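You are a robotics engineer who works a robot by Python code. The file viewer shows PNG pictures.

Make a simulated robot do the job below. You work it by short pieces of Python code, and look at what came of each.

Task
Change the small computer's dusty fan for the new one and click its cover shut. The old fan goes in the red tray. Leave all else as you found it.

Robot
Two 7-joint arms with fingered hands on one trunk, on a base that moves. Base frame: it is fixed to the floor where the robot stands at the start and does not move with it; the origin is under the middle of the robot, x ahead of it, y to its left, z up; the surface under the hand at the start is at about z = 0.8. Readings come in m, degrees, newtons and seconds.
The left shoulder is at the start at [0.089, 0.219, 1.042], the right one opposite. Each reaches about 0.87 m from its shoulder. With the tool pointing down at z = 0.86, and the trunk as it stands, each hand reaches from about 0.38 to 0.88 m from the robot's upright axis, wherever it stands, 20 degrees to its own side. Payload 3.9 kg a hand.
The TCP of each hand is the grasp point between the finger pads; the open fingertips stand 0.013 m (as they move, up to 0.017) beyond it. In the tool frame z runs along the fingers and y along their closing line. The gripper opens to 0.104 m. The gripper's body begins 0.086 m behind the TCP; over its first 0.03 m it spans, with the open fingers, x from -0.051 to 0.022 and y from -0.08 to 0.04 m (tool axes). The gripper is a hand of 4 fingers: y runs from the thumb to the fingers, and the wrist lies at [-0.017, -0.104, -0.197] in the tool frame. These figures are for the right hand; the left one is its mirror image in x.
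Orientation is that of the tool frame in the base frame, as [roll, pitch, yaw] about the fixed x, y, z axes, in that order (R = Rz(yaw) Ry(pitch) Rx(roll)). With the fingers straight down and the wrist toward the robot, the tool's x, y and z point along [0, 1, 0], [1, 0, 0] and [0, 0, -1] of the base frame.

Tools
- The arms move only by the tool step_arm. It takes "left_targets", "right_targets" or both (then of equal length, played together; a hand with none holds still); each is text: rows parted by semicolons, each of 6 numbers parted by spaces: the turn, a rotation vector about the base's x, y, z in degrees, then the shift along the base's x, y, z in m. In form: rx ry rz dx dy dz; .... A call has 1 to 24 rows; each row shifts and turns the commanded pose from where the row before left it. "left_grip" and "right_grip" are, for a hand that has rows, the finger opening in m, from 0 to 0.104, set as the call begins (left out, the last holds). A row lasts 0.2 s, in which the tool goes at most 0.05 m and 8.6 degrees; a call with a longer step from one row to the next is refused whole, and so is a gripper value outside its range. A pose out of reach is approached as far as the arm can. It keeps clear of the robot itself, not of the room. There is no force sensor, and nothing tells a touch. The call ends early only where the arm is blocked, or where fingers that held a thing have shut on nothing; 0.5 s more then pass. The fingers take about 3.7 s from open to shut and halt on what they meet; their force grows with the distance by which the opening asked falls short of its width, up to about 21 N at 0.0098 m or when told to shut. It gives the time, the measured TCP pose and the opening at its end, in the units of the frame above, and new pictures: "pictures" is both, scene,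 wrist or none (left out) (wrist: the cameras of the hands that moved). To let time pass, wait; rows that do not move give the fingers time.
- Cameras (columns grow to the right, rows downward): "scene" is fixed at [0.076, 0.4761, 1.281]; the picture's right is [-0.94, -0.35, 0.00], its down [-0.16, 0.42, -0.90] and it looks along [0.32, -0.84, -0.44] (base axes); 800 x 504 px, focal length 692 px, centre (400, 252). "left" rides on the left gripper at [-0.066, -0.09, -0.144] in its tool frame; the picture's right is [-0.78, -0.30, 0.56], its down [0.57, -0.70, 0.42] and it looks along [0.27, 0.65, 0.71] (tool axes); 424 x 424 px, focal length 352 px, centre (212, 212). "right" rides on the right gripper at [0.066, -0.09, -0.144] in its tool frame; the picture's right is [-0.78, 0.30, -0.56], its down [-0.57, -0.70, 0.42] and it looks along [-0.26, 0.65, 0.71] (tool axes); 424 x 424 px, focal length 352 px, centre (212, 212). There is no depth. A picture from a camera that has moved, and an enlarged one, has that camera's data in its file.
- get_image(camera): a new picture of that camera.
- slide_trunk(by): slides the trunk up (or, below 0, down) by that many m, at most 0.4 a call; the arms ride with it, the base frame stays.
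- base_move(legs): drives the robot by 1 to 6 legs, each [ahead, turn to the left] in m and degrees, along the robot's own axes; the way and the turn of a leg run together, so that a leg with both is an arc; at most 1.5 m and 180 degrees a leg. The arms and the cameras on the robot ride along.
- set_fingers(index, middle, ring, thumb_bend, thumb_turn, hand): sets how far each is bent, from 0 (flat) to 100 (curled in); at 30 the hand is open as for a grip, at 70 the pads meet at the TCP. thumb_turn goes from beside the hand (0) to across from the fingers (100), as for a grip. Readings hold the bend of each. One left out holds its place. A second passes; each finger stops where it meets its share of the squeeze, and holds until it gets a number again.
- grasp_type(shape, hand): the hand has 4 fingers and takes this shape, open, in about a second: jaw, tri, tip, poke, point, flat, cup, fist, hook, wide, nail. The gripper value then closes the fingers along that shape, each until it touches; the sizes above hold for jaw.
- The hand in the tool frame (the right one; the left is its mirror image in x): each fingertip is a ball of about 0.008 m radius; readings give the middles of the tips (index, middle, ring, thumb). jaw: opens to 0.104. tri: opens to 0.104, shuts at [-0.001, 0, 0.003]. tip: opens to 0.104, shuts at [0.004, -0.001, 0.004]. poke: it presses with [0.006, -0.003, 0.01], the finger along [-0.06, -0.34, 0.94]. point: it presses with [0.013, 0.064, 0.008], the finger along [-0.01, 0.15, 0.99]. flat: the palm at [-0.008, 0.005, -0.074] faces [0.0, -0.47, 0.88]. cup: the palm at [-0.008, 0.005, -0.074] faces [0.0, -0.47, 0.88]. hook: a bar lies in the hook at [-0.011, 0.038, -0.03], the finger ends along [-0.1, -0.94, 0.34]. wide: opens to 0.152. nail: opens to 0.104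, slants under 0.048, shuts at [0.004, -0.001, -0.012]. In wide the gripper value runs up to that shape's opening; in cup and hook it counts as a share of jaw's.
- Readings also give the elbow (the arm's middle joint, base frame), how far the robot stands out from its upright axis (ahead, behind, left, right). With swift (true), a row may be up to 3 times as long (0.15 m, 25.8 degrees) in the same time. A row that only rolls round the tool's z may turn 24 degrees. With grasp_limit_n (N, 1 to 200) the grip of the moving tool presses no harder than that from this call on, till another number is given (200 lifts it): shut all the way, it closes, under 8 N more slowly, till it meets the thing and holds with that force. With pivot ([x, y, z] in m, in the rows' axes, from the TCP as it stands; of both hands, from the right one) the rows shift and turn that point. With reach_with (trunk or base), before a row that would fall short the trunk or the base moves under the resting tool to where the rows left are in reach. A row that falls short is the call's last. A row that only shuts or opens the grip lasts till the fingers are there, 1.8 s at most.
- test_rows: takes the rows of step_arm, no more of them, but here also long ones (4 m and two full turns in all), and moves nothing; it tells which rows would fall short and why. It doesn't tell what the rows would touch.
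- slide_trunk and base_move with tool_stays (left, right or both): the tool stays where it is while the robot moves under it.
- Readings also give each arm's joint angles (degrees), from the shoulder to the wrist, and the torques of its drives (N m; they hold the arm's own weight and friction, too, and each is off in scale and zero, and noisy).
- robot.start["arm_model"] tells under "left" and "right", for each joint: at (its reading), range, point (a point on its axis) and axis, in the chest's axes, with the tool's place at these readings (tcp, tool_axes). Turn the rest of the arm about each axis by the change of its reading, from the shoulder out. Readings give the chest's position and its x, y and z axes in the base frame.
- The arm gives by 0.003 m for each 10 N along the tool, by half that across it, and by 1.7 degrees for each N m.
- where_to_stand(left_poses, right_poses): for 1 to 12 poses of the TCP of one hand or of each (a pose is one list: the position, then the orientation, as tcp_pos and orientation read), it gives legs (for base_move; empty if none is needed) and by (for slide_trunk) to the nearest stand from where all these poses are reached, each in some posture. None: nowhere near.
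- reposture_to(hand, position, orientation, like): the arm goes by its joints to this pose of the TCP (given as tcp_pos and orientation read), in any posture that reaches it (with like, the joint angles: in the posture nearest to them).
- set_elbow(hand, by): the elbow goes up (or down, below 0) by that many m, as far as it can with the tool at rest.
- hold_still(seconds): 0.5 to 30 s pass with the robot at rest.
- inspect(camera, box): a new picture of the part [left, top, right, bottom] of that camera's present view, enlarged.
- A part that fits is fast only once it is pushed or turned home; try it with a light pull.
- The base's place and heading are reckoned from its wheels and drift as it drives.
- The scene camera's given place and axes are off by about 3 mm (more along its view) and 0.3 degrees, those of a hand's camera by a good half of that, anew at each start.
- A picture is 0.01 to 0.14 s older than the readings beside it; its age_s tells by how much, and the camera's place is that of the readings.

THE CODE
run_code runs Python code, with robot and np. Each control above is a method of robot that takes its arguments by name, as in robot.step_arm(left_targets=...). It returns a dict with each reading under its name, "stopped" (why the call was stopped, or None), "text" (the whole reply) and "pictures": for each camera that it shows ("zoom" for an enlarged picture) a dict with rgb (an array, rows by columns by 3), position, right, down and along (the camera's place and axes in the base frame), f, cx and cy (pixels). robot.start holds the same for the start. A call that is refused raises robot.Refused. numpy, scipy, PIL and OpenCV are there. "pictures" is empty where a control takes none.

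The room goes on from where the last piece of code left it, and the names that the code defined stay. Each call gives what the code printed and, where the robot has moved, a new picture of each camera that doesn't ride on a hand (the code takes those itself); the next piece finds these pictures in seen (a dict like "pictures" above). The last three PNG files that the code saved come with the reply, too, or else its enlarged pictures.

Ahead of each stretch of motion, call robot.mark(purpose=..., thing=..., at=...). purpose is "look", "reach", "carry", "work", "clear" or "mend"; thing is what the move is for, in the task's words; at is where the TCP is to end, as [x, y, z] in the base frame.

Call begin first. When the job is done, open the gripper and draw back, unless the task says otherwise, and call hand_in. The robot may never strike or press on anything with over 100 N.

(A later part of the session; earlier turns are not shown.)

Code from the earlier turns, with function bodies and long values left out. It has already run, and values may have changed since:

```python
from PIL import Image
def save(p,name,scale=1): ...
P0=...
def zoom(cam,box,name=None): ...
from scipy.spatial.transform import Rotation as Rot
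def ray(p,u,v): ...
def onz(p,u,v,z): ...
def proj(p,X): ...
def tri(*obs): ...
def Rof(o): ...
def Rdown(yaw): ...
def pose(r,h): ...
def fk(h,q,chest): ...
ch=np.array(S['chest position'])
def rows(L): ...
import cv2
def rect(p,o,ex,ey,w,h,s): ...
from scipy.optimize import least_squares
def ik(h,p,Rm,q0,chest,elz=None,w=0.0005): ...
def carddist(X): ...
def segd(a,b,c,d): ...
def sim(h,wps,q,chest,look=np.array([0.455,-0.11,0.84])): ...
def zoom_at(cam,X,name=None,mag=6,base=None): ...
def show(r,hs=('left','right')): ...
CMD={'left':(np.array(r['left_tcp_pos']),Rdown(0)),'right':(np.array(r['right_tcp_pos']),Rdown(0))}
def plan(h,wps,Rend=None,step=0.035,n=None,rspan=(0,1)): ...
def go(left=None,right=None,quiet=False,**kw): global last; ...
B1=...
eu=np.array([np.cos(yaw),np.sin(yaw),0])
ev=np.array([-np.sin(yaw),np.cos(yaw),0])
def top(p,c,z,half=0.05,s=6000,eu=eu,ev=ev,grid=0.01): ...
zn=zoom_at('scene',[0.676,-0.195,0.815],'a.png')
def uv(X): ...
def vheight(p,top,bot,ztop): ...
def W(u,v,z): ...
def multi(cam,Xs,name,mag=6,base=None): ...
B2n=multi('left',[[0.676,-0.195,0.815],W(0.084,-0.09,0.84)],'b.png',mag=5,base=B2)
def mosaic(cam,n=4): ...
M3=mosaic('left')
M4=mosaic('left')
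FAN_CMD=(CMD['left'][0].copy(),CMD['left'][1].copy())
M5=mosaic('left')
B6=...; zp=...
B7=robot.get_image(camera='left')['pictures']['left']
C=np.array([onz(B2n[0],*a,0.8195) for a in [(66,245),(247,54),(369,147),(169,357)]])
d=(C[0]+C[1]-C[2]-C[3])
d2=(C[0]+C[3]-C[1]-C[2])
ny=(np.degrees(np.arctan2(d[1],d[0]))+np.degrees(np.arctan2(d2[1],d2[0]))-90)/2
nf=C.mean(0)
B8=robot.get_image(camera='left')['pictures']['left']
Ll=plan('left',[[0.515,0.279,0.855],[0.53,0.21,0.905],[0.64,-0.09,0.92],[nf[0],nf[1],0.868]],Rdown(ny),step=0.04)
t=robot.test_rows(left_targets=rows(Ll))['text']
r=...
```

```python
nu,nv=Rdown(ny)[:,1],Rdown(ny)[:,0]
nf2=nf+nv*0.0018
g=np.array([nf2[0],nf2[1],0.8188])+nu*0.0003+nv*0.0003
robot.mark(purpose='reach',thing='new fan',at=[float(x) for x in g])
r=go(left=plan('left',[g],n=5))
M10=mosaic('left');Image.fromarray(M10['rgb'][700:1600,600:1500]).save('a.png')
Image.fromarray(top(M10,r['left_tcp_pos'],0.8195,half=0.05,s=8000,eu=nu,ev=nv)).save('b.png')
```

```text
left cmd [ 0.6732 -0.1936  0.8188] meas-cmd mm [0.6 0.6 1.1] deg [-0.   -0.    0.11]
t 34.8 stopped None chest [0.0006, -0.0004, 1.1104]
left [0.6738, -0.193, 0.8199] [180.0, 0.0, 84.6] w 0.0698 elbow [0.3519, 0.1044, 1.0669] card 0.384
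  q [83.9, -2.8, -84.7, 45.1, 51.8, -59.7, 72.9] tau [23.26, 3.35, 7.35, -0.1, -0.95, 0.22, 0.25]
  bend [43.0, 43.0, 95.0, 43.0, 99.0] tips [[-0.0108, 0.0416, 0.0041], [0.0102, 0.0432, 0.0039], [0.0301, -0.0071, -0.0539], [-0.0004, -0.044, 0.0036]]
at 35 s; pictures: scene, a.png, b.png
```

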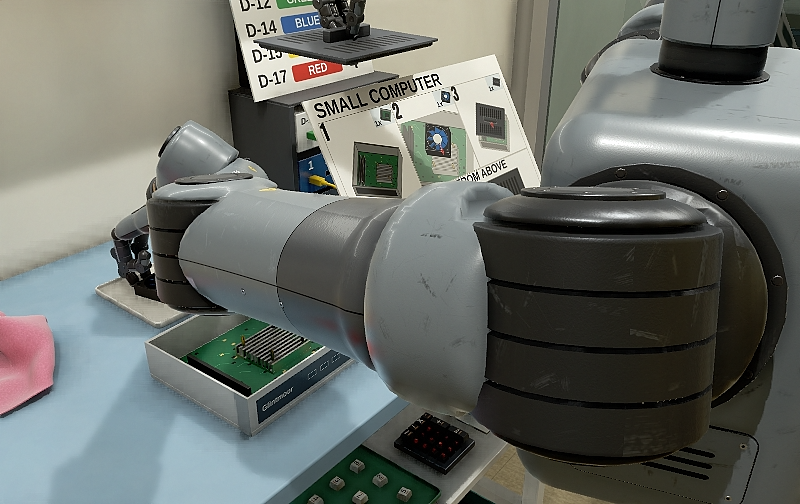

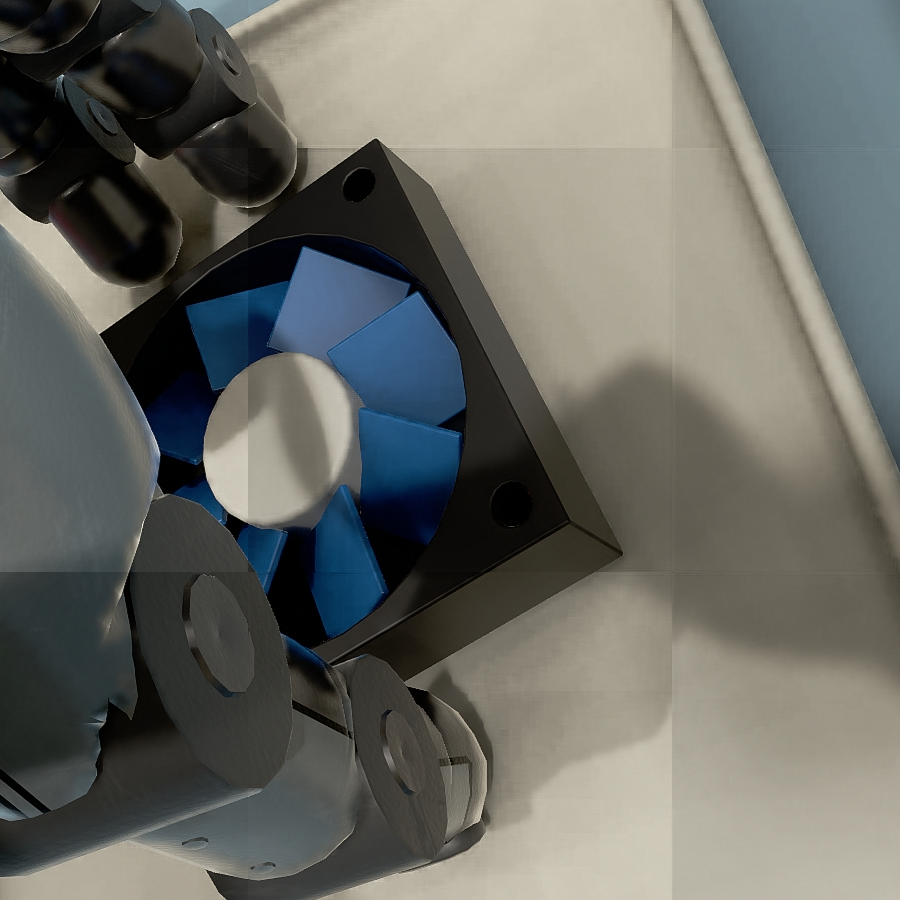

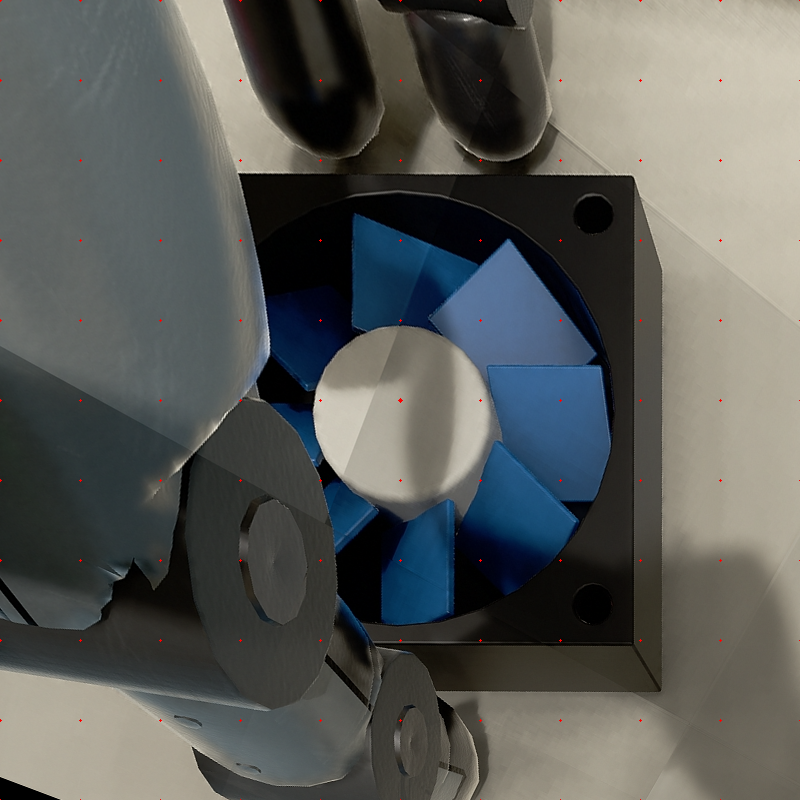

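```python
r=go(left=[[0]*6],left_grip=0.0)
M11=mosaic('left');Image.fromarray(M11['rgb'][700:1600,600:1500]).save('a.png')
p0=CMD['left'][0];tg=FAN_CMD[0]-eu*0.001
Ll=plan('left',[p0+[-0.001,0,0.035],p0+[-0.04,0.016,0.075],tg+[0.035,-0.014,0.06],tg+[0,0,0.028]],Rdown(-16.3),step=0.03,rspan=(0.15,0.85))
t=robot.test_rows(left_targets=rows(Ll))['text'];print(len(Ll),t[:200])
if t.startswith('every') and 0.045<r['left_gripper_width']<0.056:
    robot.mark(purpose='carry',thing='new fan',at=[float(x) for x in tg])
    r=go(left=Ll)
    M12=mosaic('left');M12r=r;Image.fromarray(M12['rgb'][700:1600,600:1500]).save('b.png')
```

```text
left cmd [ 0.6732 -0.1936  0.8188] meas-cmd mm [0.8 0.7 1.4] deg [-0.   -0.    0.01]
t 36.3 stopped None chest [0.0007, -0.0003, 1.1104]
left [0.674, -0.1929, 0.8202] [180.0, 0.0, 84.5] w 0.0501 elbow [0.3519, 0.1044, 1.0669] card 0.384
  q [83.9, -2.8, -84.7, 45.2, 51.8, -59.7, 72.8] tau [22.89, 2.69, 7.11, -0.25, -0.86, 0.3, 0.19]
  bend [50.0, 50.0, 99.0, 50.0, 100.0] tips [[-0.0097, 0.033, 0.0041], [0.0114, 0.0328, 0.0042], [0.0299, -0.007, -0.0595], [0.0008, -0.0339, 0.0032]]
14 every row is in reach
left fingertips at the last pose, as now bent (base frame): [[0.483, -0.129, 0.86], [0.489, -0.109, 0.86], [0.456, -0.08, 0.923], [0.421, -0.1, 0.861]]
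left cmd [ 0.4537 -0.1105  0.8637] meas-cmd mm [0.  0.8 1.3] deg [ 0.07 -0.12 -0.  ]
t 39.6 stopped None chest [0.0006, -0.0001, 1.1103]
left [0.4537, -0.1097, 0.865] [179.9, -0.1, 73.7] w 0.0501 elbow [0.3667, 0.2871, 1.0742] card 0.558
  q [75.6, 33.0, -83.5, 122.1, 37.7, -83.2, 93.0] tau [18.3, 1.24, 12.27, 1.43, -0.99, 0.13, 0.19]
  bend [51.0, 51.0, 100.0, 50.0, 100.0] tips [[-0.0097, 0.033, 0.0041], [0.0114, 0.0328, 0.0042], [0.0302, -0.0058, -0.064], [0.0004, -0.0351, 0.0032]]
at 40 s; pictures: scene, a.png, b.png
```

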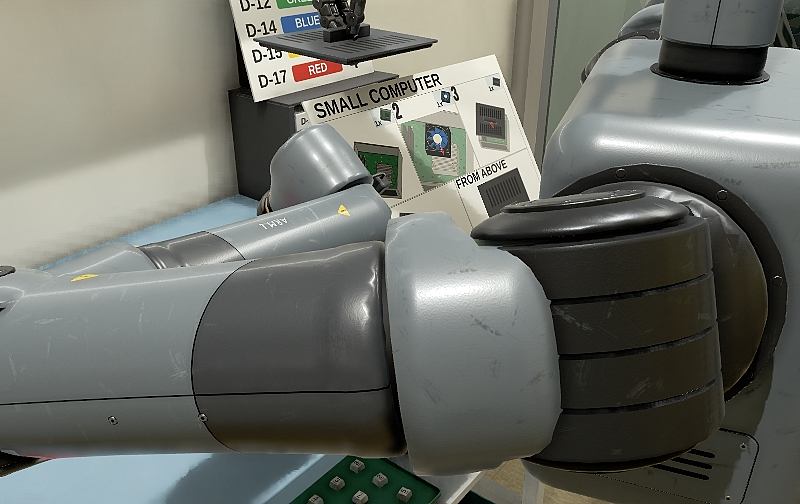

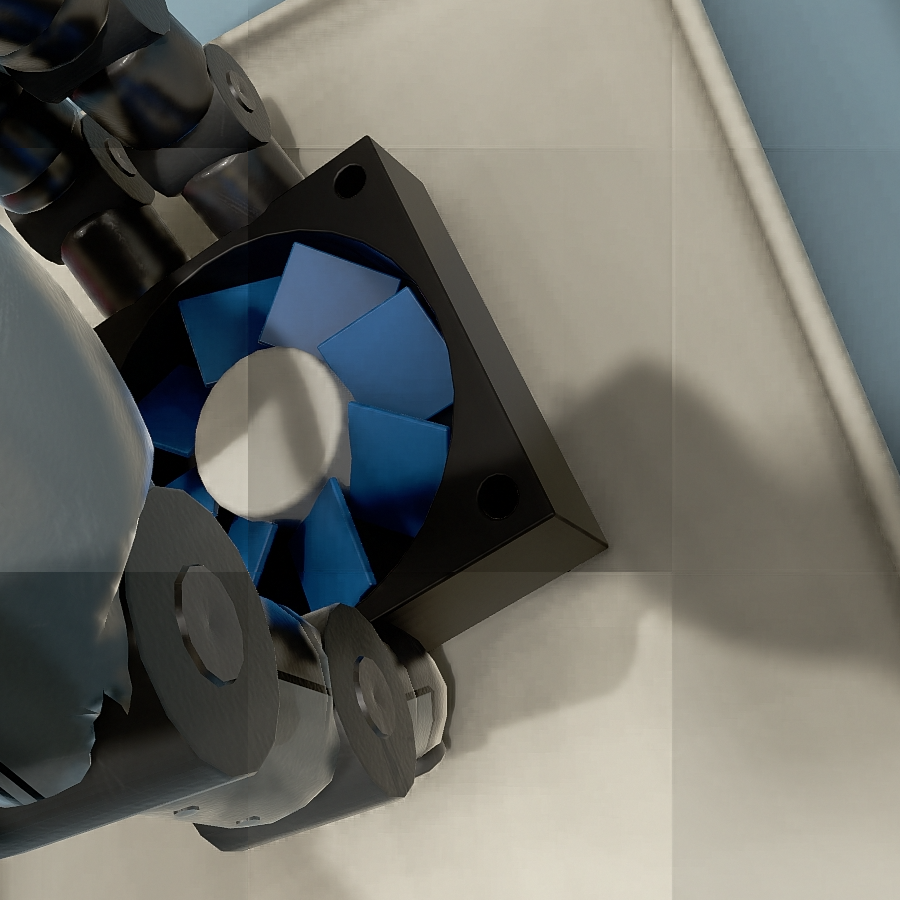

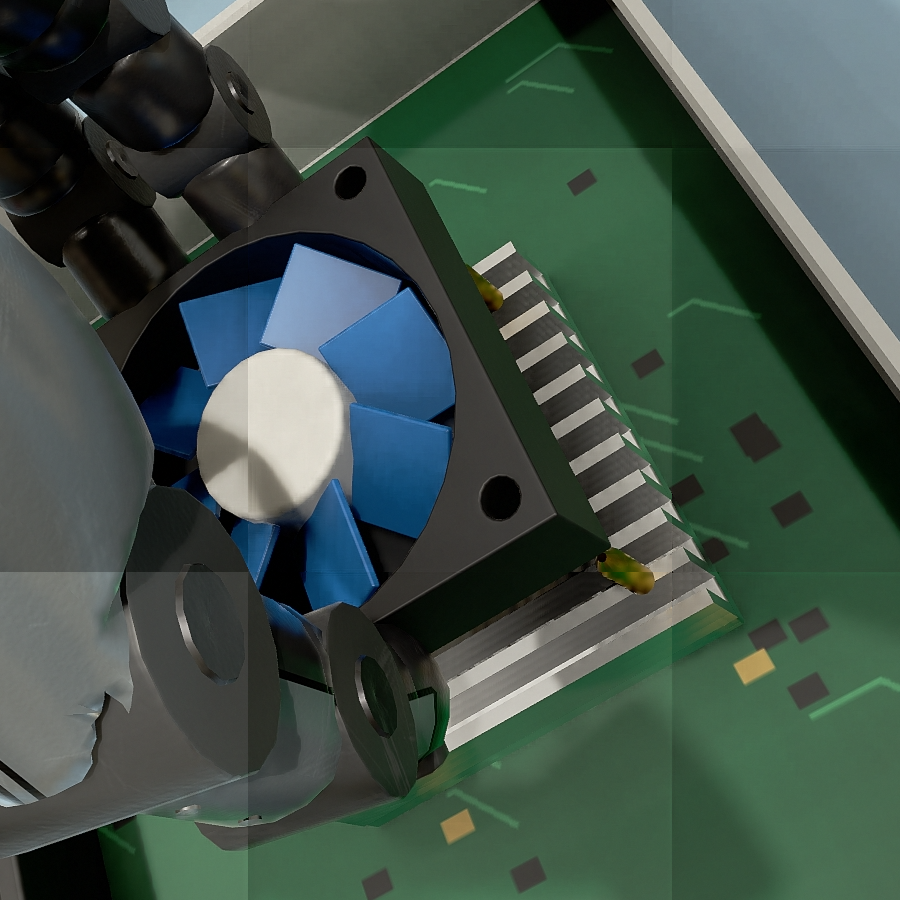

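```python
from scipy.ndimage import map_coordinates, gaussian_filter
def edgefit(p,pts,tan,X0,R0,ranges=(10,5,3),prior=None,sig=0.9):
    im=gaussian_filter(np.sqrt(p['rgb'].astype(float)),(sig,sig,0));X=np.array(X0,float);Rm=R0.copy()
    for rg in ranges:
        Pw=X+pts@Rm.T;a=proj(p,Pw);t=proj(p,Pw+1e-4*tan@Rm.T)-a;t/=np.linalg.norm(t,axis=1)[:,None];n=np.c_[-t[:,1],t[:,0]]
        s=np.arange(-rg,rg+.01,0.25);prof=0
        for k in (-2,0,2):
            Q=a[:,None]+n[:,None]*s[None,:,None]+t[:,None]*k-0.5
            prof=prof+np.stack([map_coordinates(im[...,c],[Q[...,1],Q[...,0]],order=1,mode='nearest') for c in range(3)],-1)/3
        gr=np.linalg.norm(np.gradient(gaussian_filter(prof,(0,2,0)),axis=1),axis=2)*4
        j=gr.argmax(1);ok=(gr.max(1)>0.12)&(j>0)&(j<len(s)-1);m=a+n*s[j][:,None]
        def f(x):
            R2=Rot.from_rotvec(x[3:]/100).as_matrix()@Rm
            e=((proj(p,X+x[:3]/1000+pts[ok]@R2.T)-m[ok])*n[ok]).sum(1)
            return e
        sol=least_squares(f,np.zeros(6),loss='cauchy',f_scale=0.7)
        X=X+sol.x[:3]/1000;Rm=Rot.from_rotvec(sol.x[3:]/100).as_matrix()@Rm
    return X,Rm,(float(np.median(abs(sol.fun))),int(ok.sum()),len(ok))
def seg(a,b,n,lo=0.05,hi=0.95):
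    a=np.array(a,float);b=np.array(b,float);t=np.linspace(lo,hi,n)[:,None];d=(b-a)/np.linalg.norm(b-a);return a+t*(b-a),np.tile(d,(n,1))
def circ(c,rad,n,a0=0,a1=360):
    t=np.radians(np.linspace(a0,a1,n,endpoint=False));return np.array(c)+rad*np.c_[np.cos(t),np.sin(t),0*t],np.c_[-np.sin(t),np.cos(t),0*t]
def cat(L): return np.vstack([a for a,b in L]),np.vstack([b for a,b in L])
hs=0.0291;th=0.0156;hh=0.0242
FANM=cat([seg([hs,-hs,0],[hs,hs,0],30,0.03,0.8),seg([hs,-hs,0],[-hs,-hs,0],30),seg([-hs,-hs,0],[-hs,hs,0],15,0.03,0.4),seg([hs,-hs,-th],[-hs,-hs,-th],30),seg([-hs,-hs,-th],[-hs,hs,-th],15,0.03,0.38),seg([hs,-hs,0],[hs,-hs,-th],8,.15,.85),seg([-hs,-hs,0],[-hs,-hs,-th],5,.15,.85),circ([hh,-hh,0],0.0025,16),circ([-hh,-hh,0],0.0025,16)])
Rc=np.c_[eu,ev,[0,0,1]]
def draw(p,M,X,Rm):
    im=(255*(p['rgb']/255.)**0.7).astype(np.uint8)
    for u,v in proj(p,X+M[0]@Rm.T): cv2.circle(im,(int(u),int(v)),1,(255,0,0),-1)
    return im
def pnp(p,pts,px,X0,R0):
    pts=np.array(pts);px=np.array(px)
    s=least_squares(lambda x:(proj(p,X0+x[:3]/1000+pts@(Rot.from_rotvec(x[3:]/100).as_matrix()@R0).T)-px).ravel(),np.zeros(6))
    return X0+s.x[:3]/1000,Rot.from_rotvec(s.x[3:]/100).as_matrix()@R0,abs(s.fun).max()
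KP=[[hs,-hs,0],[-hs,-hs,0],[-hs,-hs,-th],[hh,-hh,0],[-hh,-hh,0]]
def ang(Rm): return Rot.from_matrix(Rc.T@Rm).as_rotvec(degrees=True).round(2)
o=np.array([600,700])
def fanfit(M,px):
    px=np.array(px)+o
    s=least_squares(lambda x:(proj(M,x+np.array(KP)@Rc.T)-px).ravel(),W(0,-0.024,0.84))
    return edgefit(M,*FANM,s.x,Rc,ranges=(6,4,2.5))
F4=fanfit(M4,[(357,149),(545,534),(598,566),(338,196),(487,515)]);print(uv(F4[0]),ang(F4[1]),F4[2])
F5=fanfit(M5,[(357,151),(546,537),(599,568),(338,198),(488,518)]);print(uv(F5[0]),ang(F5[1]),F5[2])
F12=fanfit(M12,[(369,137),(557,513),(610,547),(351,183),(500,498)]);print(uv(F12[0]),ang(F12[1]),F12[2])
Image.fromarray(draw(M4,FANM,*F4[:2])[800:1420,660:1280]).resize((930,930)).save('a.png');Image.fromarray(draw(M12,FANM,*F12[:2])[800:1420,660:1280]).resize((930,930)).save('b.png')
LM=[(502,115),(568,310),(684,389),(722,467),(740,596),(694,607),(678,644),(738,671),(427,880),(818,660),(620,243),(350,120),(440,12)]
X,e=tri((M4,678+600,644+700),(M12,754+600,666+700));print(uv(X),e)
X,e=tri((M4,678+600,644+700),(zp,638,378));print(uv(X),e)
```

```text
[-0.002  -0.023   0.8386] [0.48 0.77 0.05] (0.2217417515037809, 163, 165)
[-0.0022 -0.0229  0.8572] [-0.02 -0.18  0.07] (0.24520447796780642, 163, 165)
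[-0.0014 -0.0235  0.8652] [-0.49  0.03  0.01] (0.2675653459056674, 165, 165)
[-0.0382 -0.0526  0.8094] [0.0002273928084541663, 0.00022739280845404848]
[-0.037  -0.0516  0.8089] [0.001351893625461213, 0.0013518936254611708]
at 40 s; pictures: a.png, b.png
```

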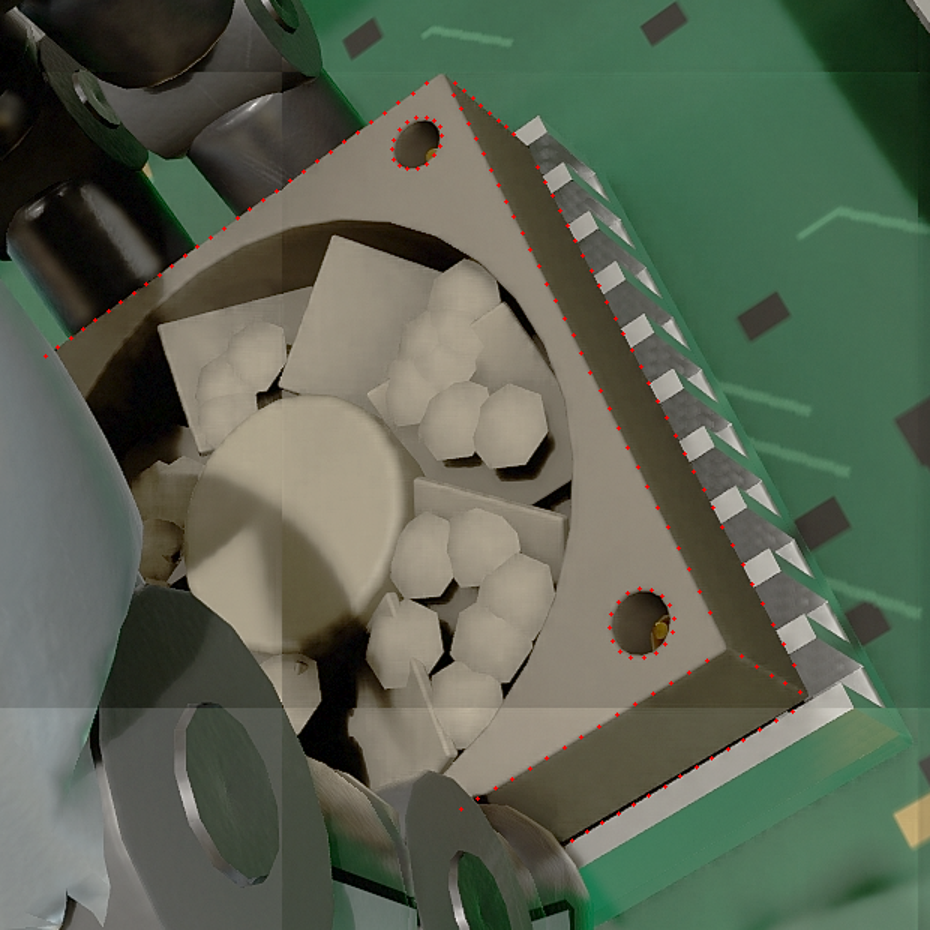

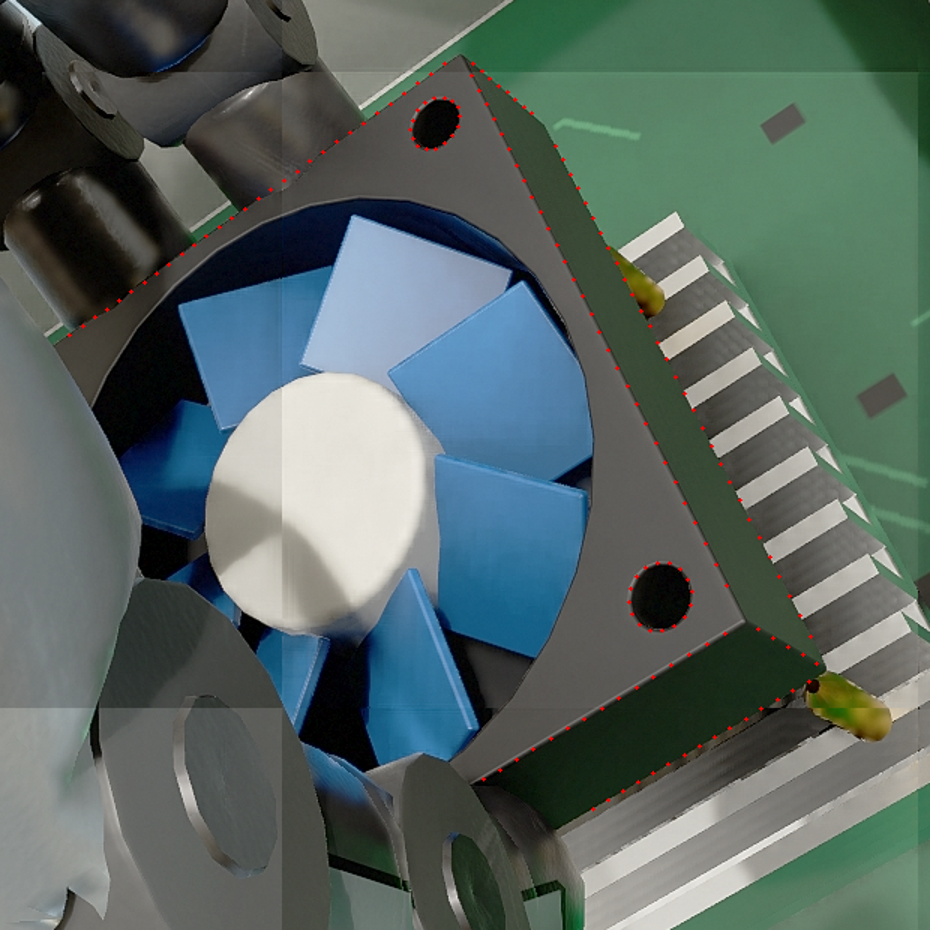

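```python
def holec(p,X):
    # centre of a round hole near X, on the level plane through X
    s=20000;h=0.005;im=gaussian_filter(np.sqrt(top(p,X,X[2],half=h,s=s,grid=0).astype(float)).sum(2),1.5);c=np.array([100.,100.])
    for it in range(3):
        t=np.linspace(0,2*np.pi,60,endpoint=False);rr=np.arange(38,62,0.5)
        pr=map_coordinates(im,[c[1]+np.sin(t)[:,None]*rr,c[0]+np.cos(t)[:,None]*rr],order=1)
        j=np.gradient(pr,axis=1).argmax(1);E=c+np.c_[np.cos(t),np.sin(t)]*rr[j][:,None]
        so=least_squares(lambda x:np.linalg.norm(E-x[:2],axis=1)-x[2],[*c,50],loss='cauchy',f_scale=1);c=so.x[:2]
    return proj(p,X+eu*(h-c[1]/s)+ev*(h-c[0]/s))
def fanlevel(p,F):
    Hm=np.array([[hh,-hh,0],[-hh,-hh,0]]);px=np.array([holec(p,F[0]+F[1]@x) for x in Hm])
    so=least_squares(lambda x:(proj(p,F[0]+x[:3]/1000+Hm@(Rot.from_euler('z',x[3],degrees=True).as_matrix()@Rc).T)-px).ravel(),np.zeros(4))
    return F[0]+so.x[:3]/1000,so.x[3]
LMW=[onz(M4,u+600,v+700,0.8088) for u,v in LM]+[onz(M4,u+600,v+700,0.8222) for u,v in [(423,190),(627,571)]]+[onz(M4,998,396,0.850)]
def landmarks(p,verbose=True):
    px=[];Pw=[];s=10000
    for i,X in enumerate(LMW):
        h=0.0045 if i<len(LM) or i==len(LMW)-1 else 0.002
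        def gm(im):
            a=gaussian_filter(np.sqrt(im.astype(np.float32)),(1.5,1.5,0));return np.sqrt((np.gradient(a,axis=0)**2+np.gradient(a,axis=1)**2).sum(2))
        T=gm(top(M4,X,X[2],half=h,s=s,grid=0));I=gm(top(p,X,X[2],half=h+0.003,s=s,grid=0))
        c=cv2.matchTemplate(I,T,cv2.TM_CCOEFF_NORMED);j,k=np.unravel_index(c.argmax(),c.shape)
        du,dv=-(j-30)/s,-(k-30)/s
        if verbose: print('  lm',i,round(float(c.max()),2),round(du*1000,1),round(dv*1000,1),end=';')
        if c.max()>0.6: px.append(proj(p,X+eu*du+ev*dv));Pw.append(X)
    px=np.array(px);Pw=np.array(Pw);c0_=W(-0.002,-0.024,0.835)
    def f(x): return np.r_[(proj(p,c0_+x[:3]/1000+(Pw-c0_)@Rot.from_rotvec(x[3:],degrees=True).as_matrix().T)-px).ravel(),x[3:]*2]
    so=least_squares(f,np.zeros(6),loss='soft_l1',f_scale=1)
    d=Rc.T@so.x[:3];print('\n board shift (u,v,z) mm',d.round(2),'rot',so.x[3:].round(2),'res',np.median(abs(so.fun)).round(2),len(px))
    return d/1000,so.x[5]
S4,y4=fanlevel(M4,F4);print('seat',uv(S4),y4)
def fanerr(M,F,verbose=False):
    X,y=fanlevel(M,F);d,yb=landmarks(M,verbose);e=uv(X)-d-uv(S4);print('fan - seat (mm)',(e*1000).round(2),'yaw',round(y-yb-y4,2));return e,y-yb-y4
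F3=fanfit(M3,[(357,149),(545,534),(598,566),(338,196),(487,515)])
fanerr(M3,F3);fanerr(M5,F5);e12,ye12=fanerr(M12,F12,True)
```

```text
seat [-0.0008 -0.0224  0.8366] -0.17865634218476192

 board shift (u,v,z) mm [ 0.22 -0.07 -0.1 ] rot [-0.04 -0.   -0.01] res 0.07 15
fan - seat (mm) [-0.37 -0.3   0.02] yaw 0.3

 board shift (u,v,z) mm [ 0.42 -0.36  0.56] rot [0.07 0.03 0.07] res 0.16 16
fan - seat (mm) [-1.55  0.05 19.71] yaw 0.22
  lm 0 0.98 0.3 -0.2;  lm 1 0.92 0.3 -0.2;  lm 2 0.98 0.4 -0.2;  lm 3 0.99 0.4 -0.3;  lm 4 0.85 0.4 -0.3;  lm 5 0.9 0.4 -0.3;  lm 6 0.95 0.4 -0.3;  lm 7 0.99 0.4 -0.3;  lm 8 0.98 0.3 -0.3;  lm 9 0.99 0.4 -0.3;  lm 10 0.93 0.3 -0.3;  lm 11 0.67 -2.4 -2.5;  lm 12 0.97 0.3 -0.1;  lm 13 0.93 0.3 -0.2;  lm 14 0.7 0.4 -0.2;  lm 15 0.89 0.4 0.0;
 board shift (u,v,z) mm [ 0.42 -0.15 -0.17] rot [-0.16  0.31  0.08] res 0.17 16
fan - seat (mm) [-0.91 -0.9  28.75] yaw 0.08
at 40 s; pictures: none, as the robot has not moved
```

```python
def mv(h,du,dv,dz,n=1,rot=(0,0,0)):
    d=(eu*du+ev*dv+np.array([0,0,dz]))/1000/n
    return [list(np.array(rot,float)/n)+list(d) for i in range(n)]
robot.mark(purpose='carry',thing='new fan',at=[float(x) for x in CMD['left'][0]+[0,0,-0.0285]])
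r=go(left=mv('left',0.0,0.6,-14,3))
M13=mosaic('left');Image.fromarray(M13['rgb'][700:1600,600:1500]).save('b.png')
NP=[(369,137),(557,513),(610,547),(351,183),(500,498)]
F13=fanfit(M13,NP);print(ang(F13[1]));e13,ye13=fanerr(M13,F13)
```

```text
left cmd [ 0.4538 -0.1099  0.8497] meas-cmd mm [-0.2 -1.1  0.7] deg [ 0.1  -0.03 -0.  ]
t 40.8 stopped None chest [0.0006, -0.0002, 1.1103]
left [0.4536, -0.111, 0.8504] [180.0, -0.1, 73.7] w 0.0501 elbow [0.3652, 0.284, 1.0664] card 0.554
  q [74.5, 32.2, -84.9, 121.0, 35.7, -82.3, 93.5] tau [17.1, 1.98, 11.5, 2.19, -1.09, 0.11, 0.24]
  bend [51.0, 51.0, 100.0, 50.0, 100.0] tips [[-0.0097, 0.033, 0.0041], [0.0114, 0.0328, 0.0042], [0.0302, -0.0058, -0.064], [0.0004, -0.0351, 0.0032]]
[-0.41  0.02 -0.02]

 board shift (u,v,z) mm [-0.84 -0.25  0.08] rot [-0.04  0.01  0.05] res 0.13 15
fan - seat (mm) [-0.45 -2.27 14.02] yaw 0.11
at 41 s; pictures: scene, b.png
```

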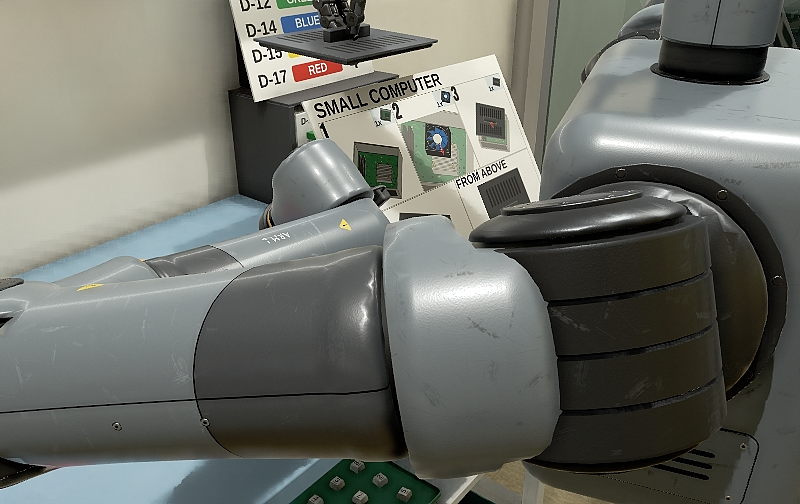

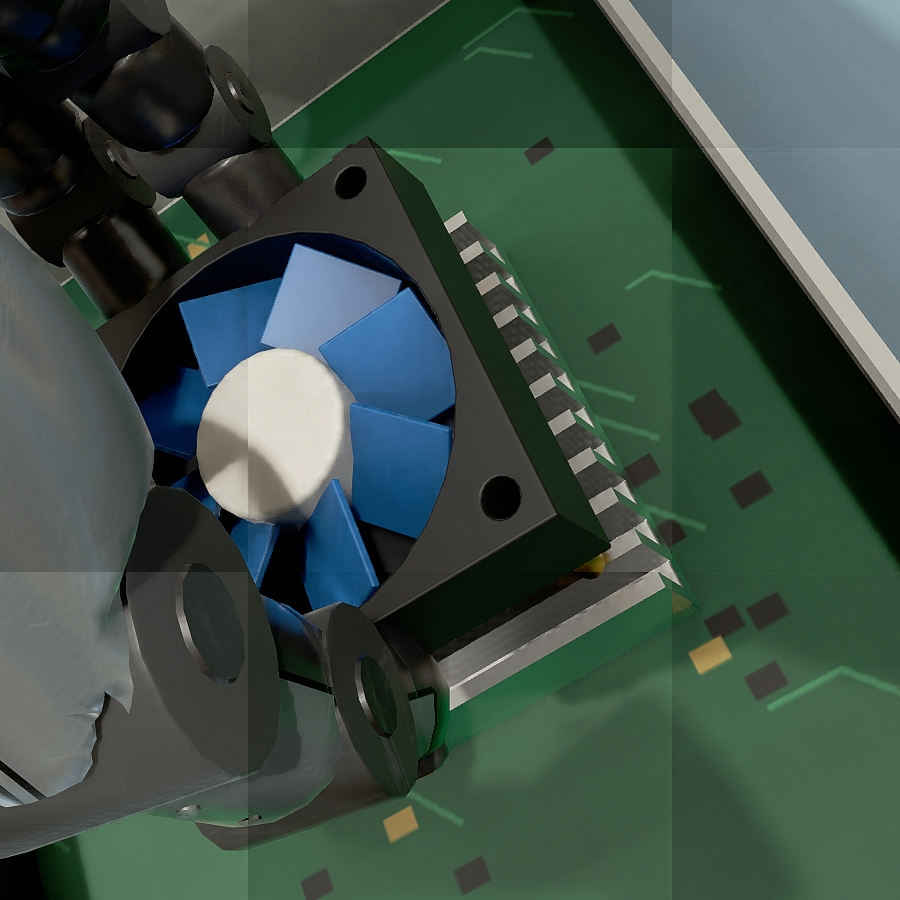

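```python
r=go(left=mv('left',0.1,2.0,0,1),quiet=True)
M14=mosaic('left');Image.fromarray(M14['rgb'][700:1600,600:1500]).save('b.png')
F14=fanfit(M14,NP);print(ang(F14[1]));e14,ye14=fanerr(M14,F14)
```

```text
left cmd [ 0.4545 -0.108   0.8497] meas-cmd mm [-1.2 -1.1  0.4] deg [ 0.1  -0.03 -0.  ]
[-0.56  0.06 -0.09]

 board shift (u,v,z) mm [0.74 0.71 0.71] rot [-0.12  0.14 -0.04] res 0.1 15
fan - seat (mm) [-0.53  0.05 13.32] yaw 0.09
at 41 s; pictures: scene, b.png
```

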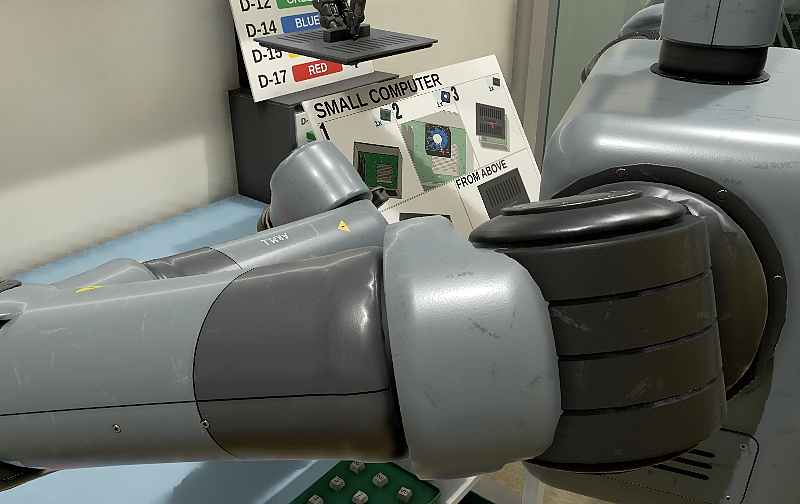

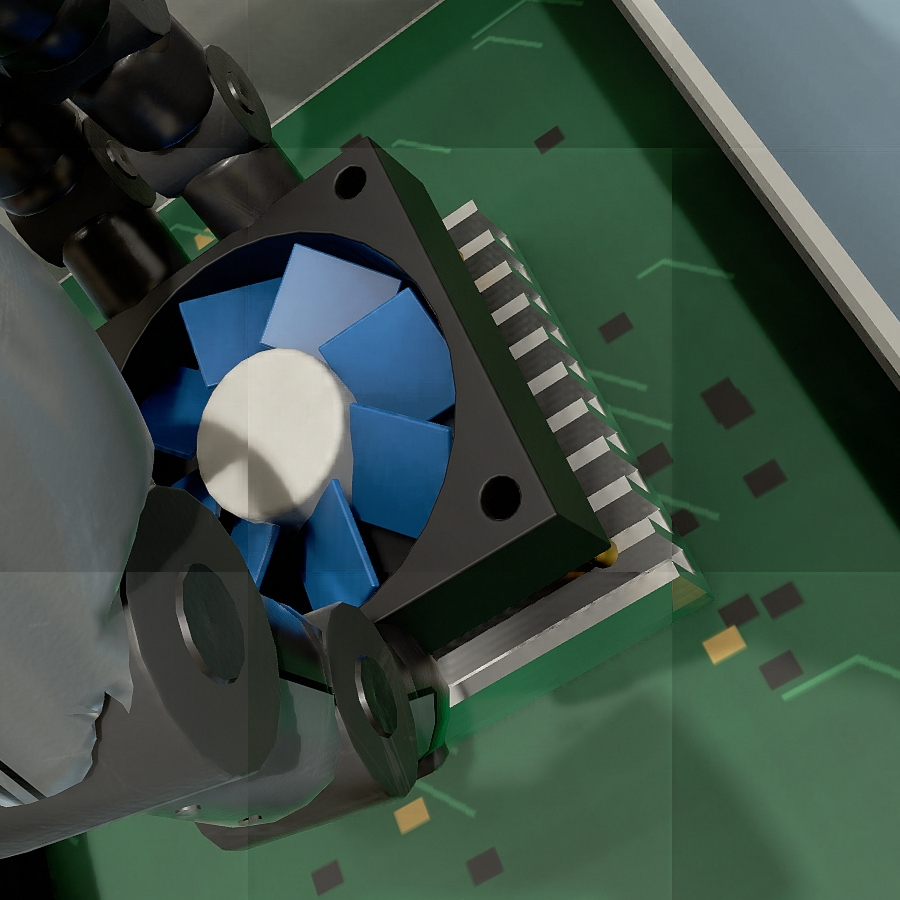

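```python
robot.mark(purpose='work',thing='new fan',at=[float(x) for x in CMD['left'][0]+[0,0,-0.0135]])
r=go(left=mv('left',0,0,-8,4))
M15=mosaic('left');Image.fromarray(M15['rgb'][700:1600,600:1500]).save('b.png')
F15=fanfit(M15,NP);print(ang(F15[1]));e15,ye15=fanerr(M15,F15)
```

```text
left cmd [ 0.4545 -0.108   0.8417] meas-cmd mm [ 0.1 -0.9  0.1] deg [-0.15 -0.16 -0.1 ]
t 42.4 stopped None chest [0.0004, -0.0005, 1.1109]
left [0.4546, -0.1089, 0.8418] [179.8, 0.1, 73.6] w 0.0501 elbow [0.3668, 0.285, 1.0667] card 0.554
  q [74.3, 32.6, -86.3, 120.7, 34.8, -81.0, 94.1] tau [17.25, 3.18, 10.42, 0.8, -0.94, -0.72, 0.18]
  bend [51.0, 51.0, 100.0, 50.0, 100.0] tips [[-0.0097, 0.033, 0.0041], [0.0114, 0.0328, 0.0042], [0.0302, -0.0058, -0.064], [-0.0002, -0.0361, 0.0033]]
[-1.07 -0.14  0.34]

 board shift (u,v,z) mm [-0.67 -0.69 -0.13] rot [-0.11 -0.1   0.06] res 0.18 15
fan - seat (mm) [-0.96 -0.08  6.65] yaw 0.45
at 42 s; pictures: scene, b.png
```

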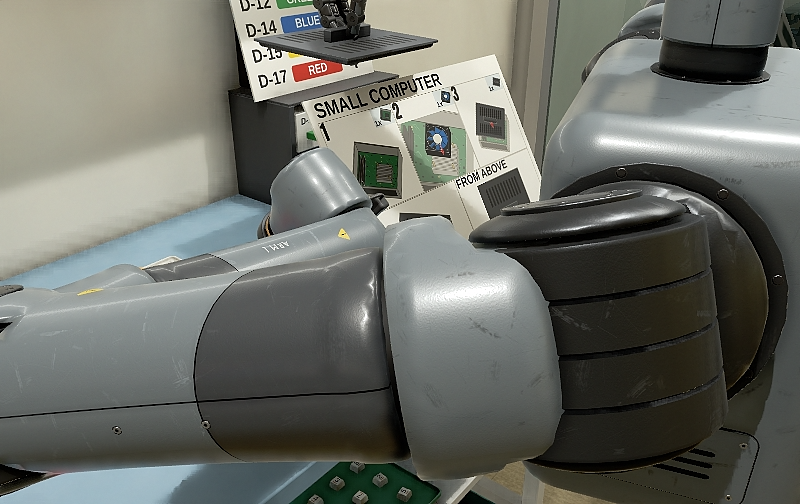

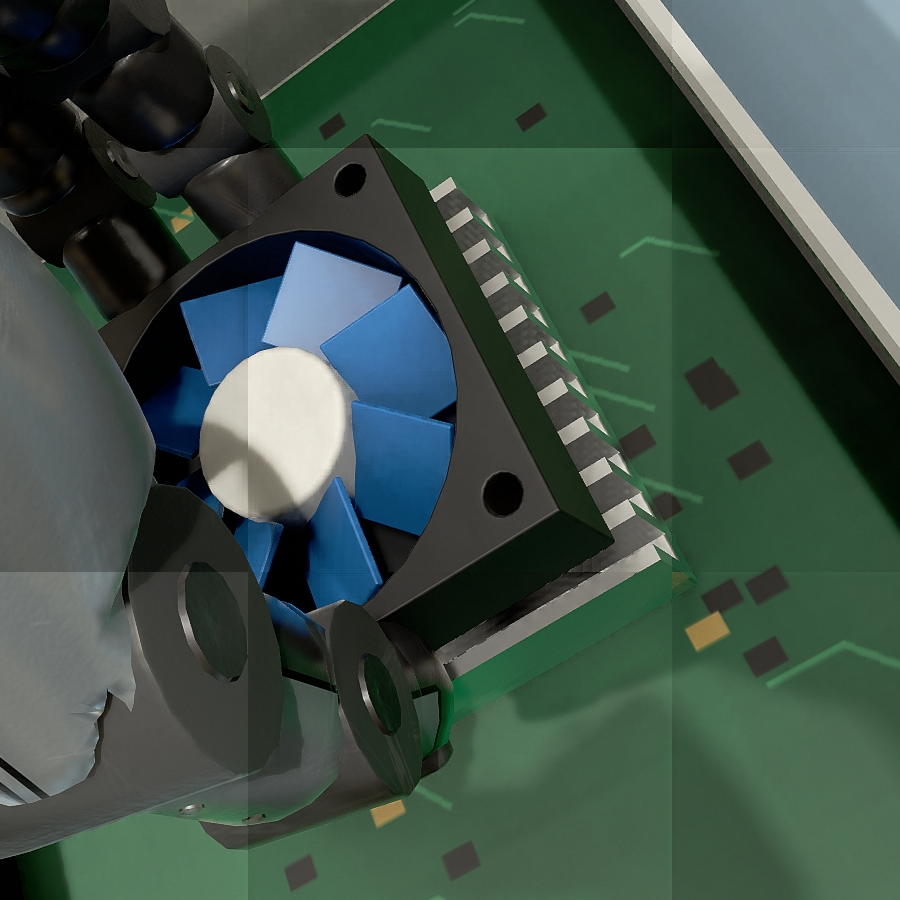

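```python
robot.mark(purpose='work',thing='new fan',at=[float(x) for x in CMD['left'][0]+[0,0,-0.007]])
r=go(left=mv('left',0,-0.3,-10,5))
M16=mosaic('left');Image.fromarray(M16['rgb'][700:1600,600:1500]).save('b.png')
def jac(h,q,chest):
    q=np.array(q,float);a,b,_=fk(h,q,chest);J=np.zeros((6,7))
    for i in range(7):
        q2=q.copy();q2[i]+=0.01;a2,b2,_=fk(h,q2,chest);J[:3,i]=(a2-a)/np.radians(0.01);J[3:,i]=Rot.from_matrix(b2@b.T).as_rotvec()/np.radians(0.01)
    return J
print(jac('left',r['left_joint angles'],ch)[:3])
F16=fanfit(M16,[(369,134),(560,509),(614,542),(350,180),(503,494)]);print(ang(F16[1]),F16[2]);e16,ye16=fanerr(M16,F16)
```

```text
left cmd [ 0.4544 -0.1083  0.8317] meas-cmd mm [ 0.6 -2.1  4.9] deg [-0.28 -0.23 -0.1 ]
t 43.6 stopped None chest [-0.0012, 0.0, 1.1113]
left [0.455, -0.1104, 0.8366] [179.7, 0.2, 73.6] w 0.05 elbow [0.3649, 0.2876, 1.0609] card 0.556
  q [73.7, 32.2, -86.9, 120.0, 33.9, -80.5, 94.2] tau [13.08, 1.61, 5.98, 0.03, -0.3, -0.03, 0.17]
  bend [51.0, 51.0, 100.0, 50.0, 100.0] tips [[-0.0097, 0.033, 0.0041], [0.0114, 0.0328, 0.0042], [0.0302, -0.0058, -0.064], [-0.0002, -0.0361, 0.0033]]
[[ 0.1849  0.3825  0.1543 -0.4227 -0.141  -0.085   0.0031]
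 [-0.1137  0.416  -0.2012 -0.144   0.0619 -0.2036 -0.0372]
 [ 0.3678  0.0117  0.4236  0.0845 -0.1507  0.0063  0.0103]]
[-0.24  0.16  0.24] (0.250973684460303, 164, 165)

 board shift (u,v,z) mm [-0.83 -0.77  1.33] rot [-0.02 -0.    0.05] res 0.16 16
fan - seat (mm) [-0.58  0.01  0.06] yaw 0.35
at 44 s; pictures: scene, b.png
```

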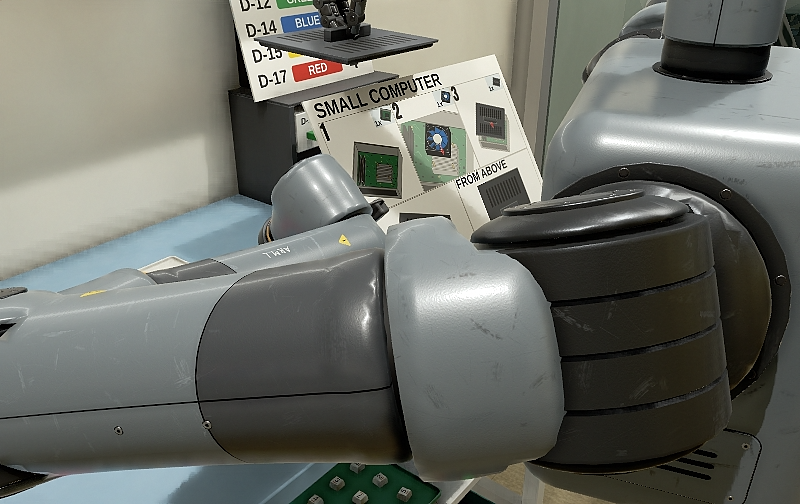

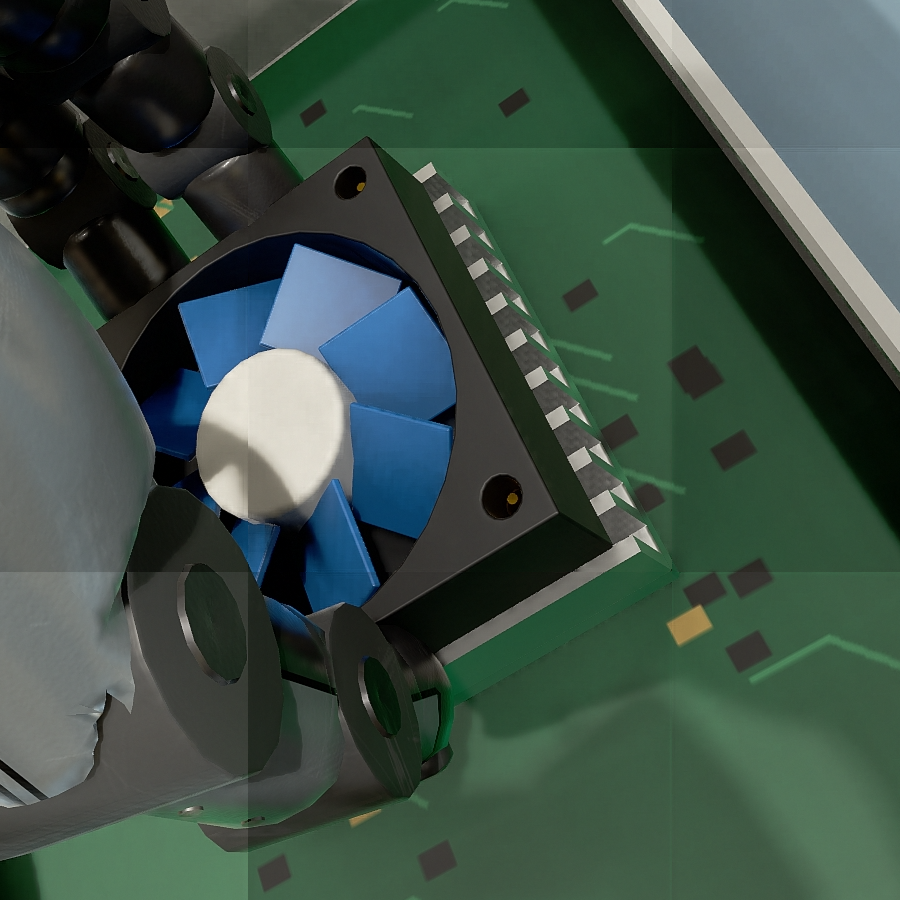

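```python
robot.mark(purpose='work',thing='new fan',at=[float(x) for x in CMD['left'][0]+[0,0,0.0055]])
r=go(left=mv('left',0,0,5.5,3))
M17=mosaic('left');Image.fromarray(M17['rgb'][700:1600,600:1500]).save('b.png')
F17=fanfit(M17,NP);print(ang(F17[1]),F17[2]);e17,ye17=fanerr(M17,F17)
```

```text
left cmd [ 0.4544 -0.1083  0.8372] meas-cmd mm [ 0.4 -1.9 -0.2] deg [-0.22 -0.04 -0.1 ]
t 44.3 stopped None chest [0.0004, -0.0002, 1.1106]
left [0.4548, -0.1102, 0.837] [179.9, 0.2, 73.6] w 0.0489 elbow [0.3654, 0.2875, 1.0625] card 0.556
  q [73.7, 32.3, -86.7, 120.3, 34.1, -80.8, 94.1] tau [17.12, 3.19, 10.51, 1.39, -0.8, -0.97, 0.06]
  bend [51.0, 51.0, 100.0, 53.0, 100.0] tips [[-0.0097, 0.033, 0.0041], [0.0114, 0.0328, 0.0042], [0.0305, -0.0041, -0.0635], [-0.0002, -0.0361, 0.0033]]
[-0.23  0.23  0.22] (0.24933855654300152, 165, 165)

 board shift (u,v,z) mm [-0.92 -0.66  1.54] rot [ 0.01 -0.    0.04] res 0.13 16
fan - seat (mm) [-0.49  0.02  0.01] yaw 0.25
at 44 s; pictures: scene, b.png
```

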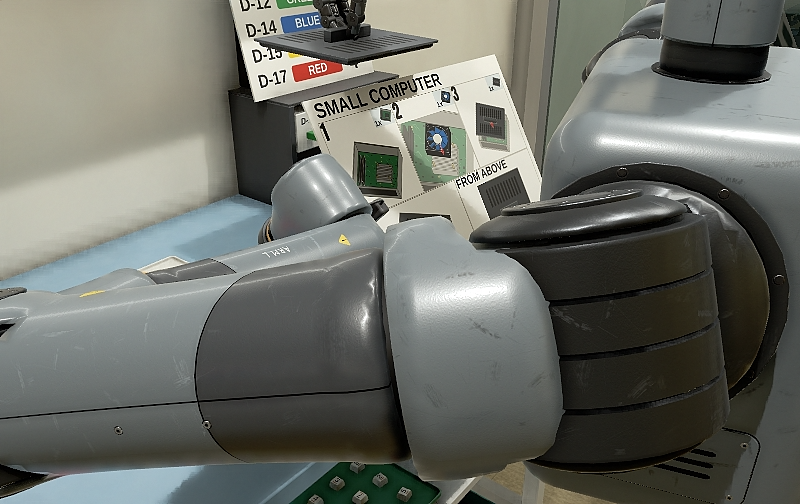

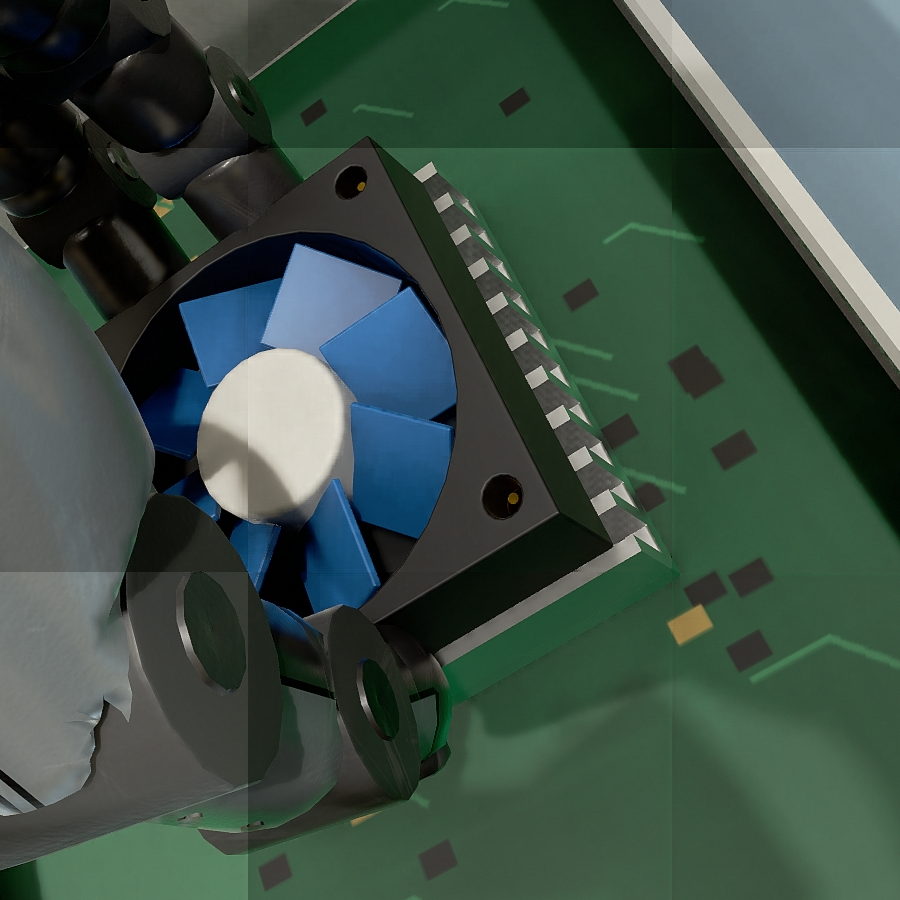

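```python
r=go(left=mv('left',0,0,1.2,1))
M18=mosaic('left')
F18=fanfit(M18,NP);print(ang(F18[1]),F18[2]);e18,ye18=fanerr(M18,F18)
```

```text
left cmd [ 0.4544 -0.1083  0.8384] meas-cmd mm [-1.  -0.5 -2.2] deg [-0.12 -0.07 -0.1 ]
t 44.6 stopped None chest [0.0005, -0.0003, 1.1107]
left [0.4534, -0.1088, 0.8362] [179.9, 0.1, 73.6] w 0.0484 elbow [0.3654, 0.2875, 1.0625] card 0.556
  q [73.7, 32.4, -86.7, 120.3, 34.1, -80.8, 94.1] tau [18.23, 3.2, 11.43, 1.31, -0.98, -1.12, 0.06]
  bend [51.0, 51.0, 100.0, 53.0, 100.0] tips [[-0.0097, 0.033, 0.0041], [0.0114, 0.0328, 0.0042], [0.0305, -0.0041, -0.0635], [-0.0002, -0.0361, 0.0033]]
[-0.27  0.26  0.26] (0.24766338244330494, 164, 165)

 board shift (u,v,z) mm [-0.63 -0.79  0.3 ] rot [-0.05  0.07  0.06] res 0.13 16
fan - seat (mm) [-0.52  0.04  0.04] yaw 0.29
at 45 s; pictures: scene, 349_zoom.png, 350_zoom.png, 351_zoom.png
```

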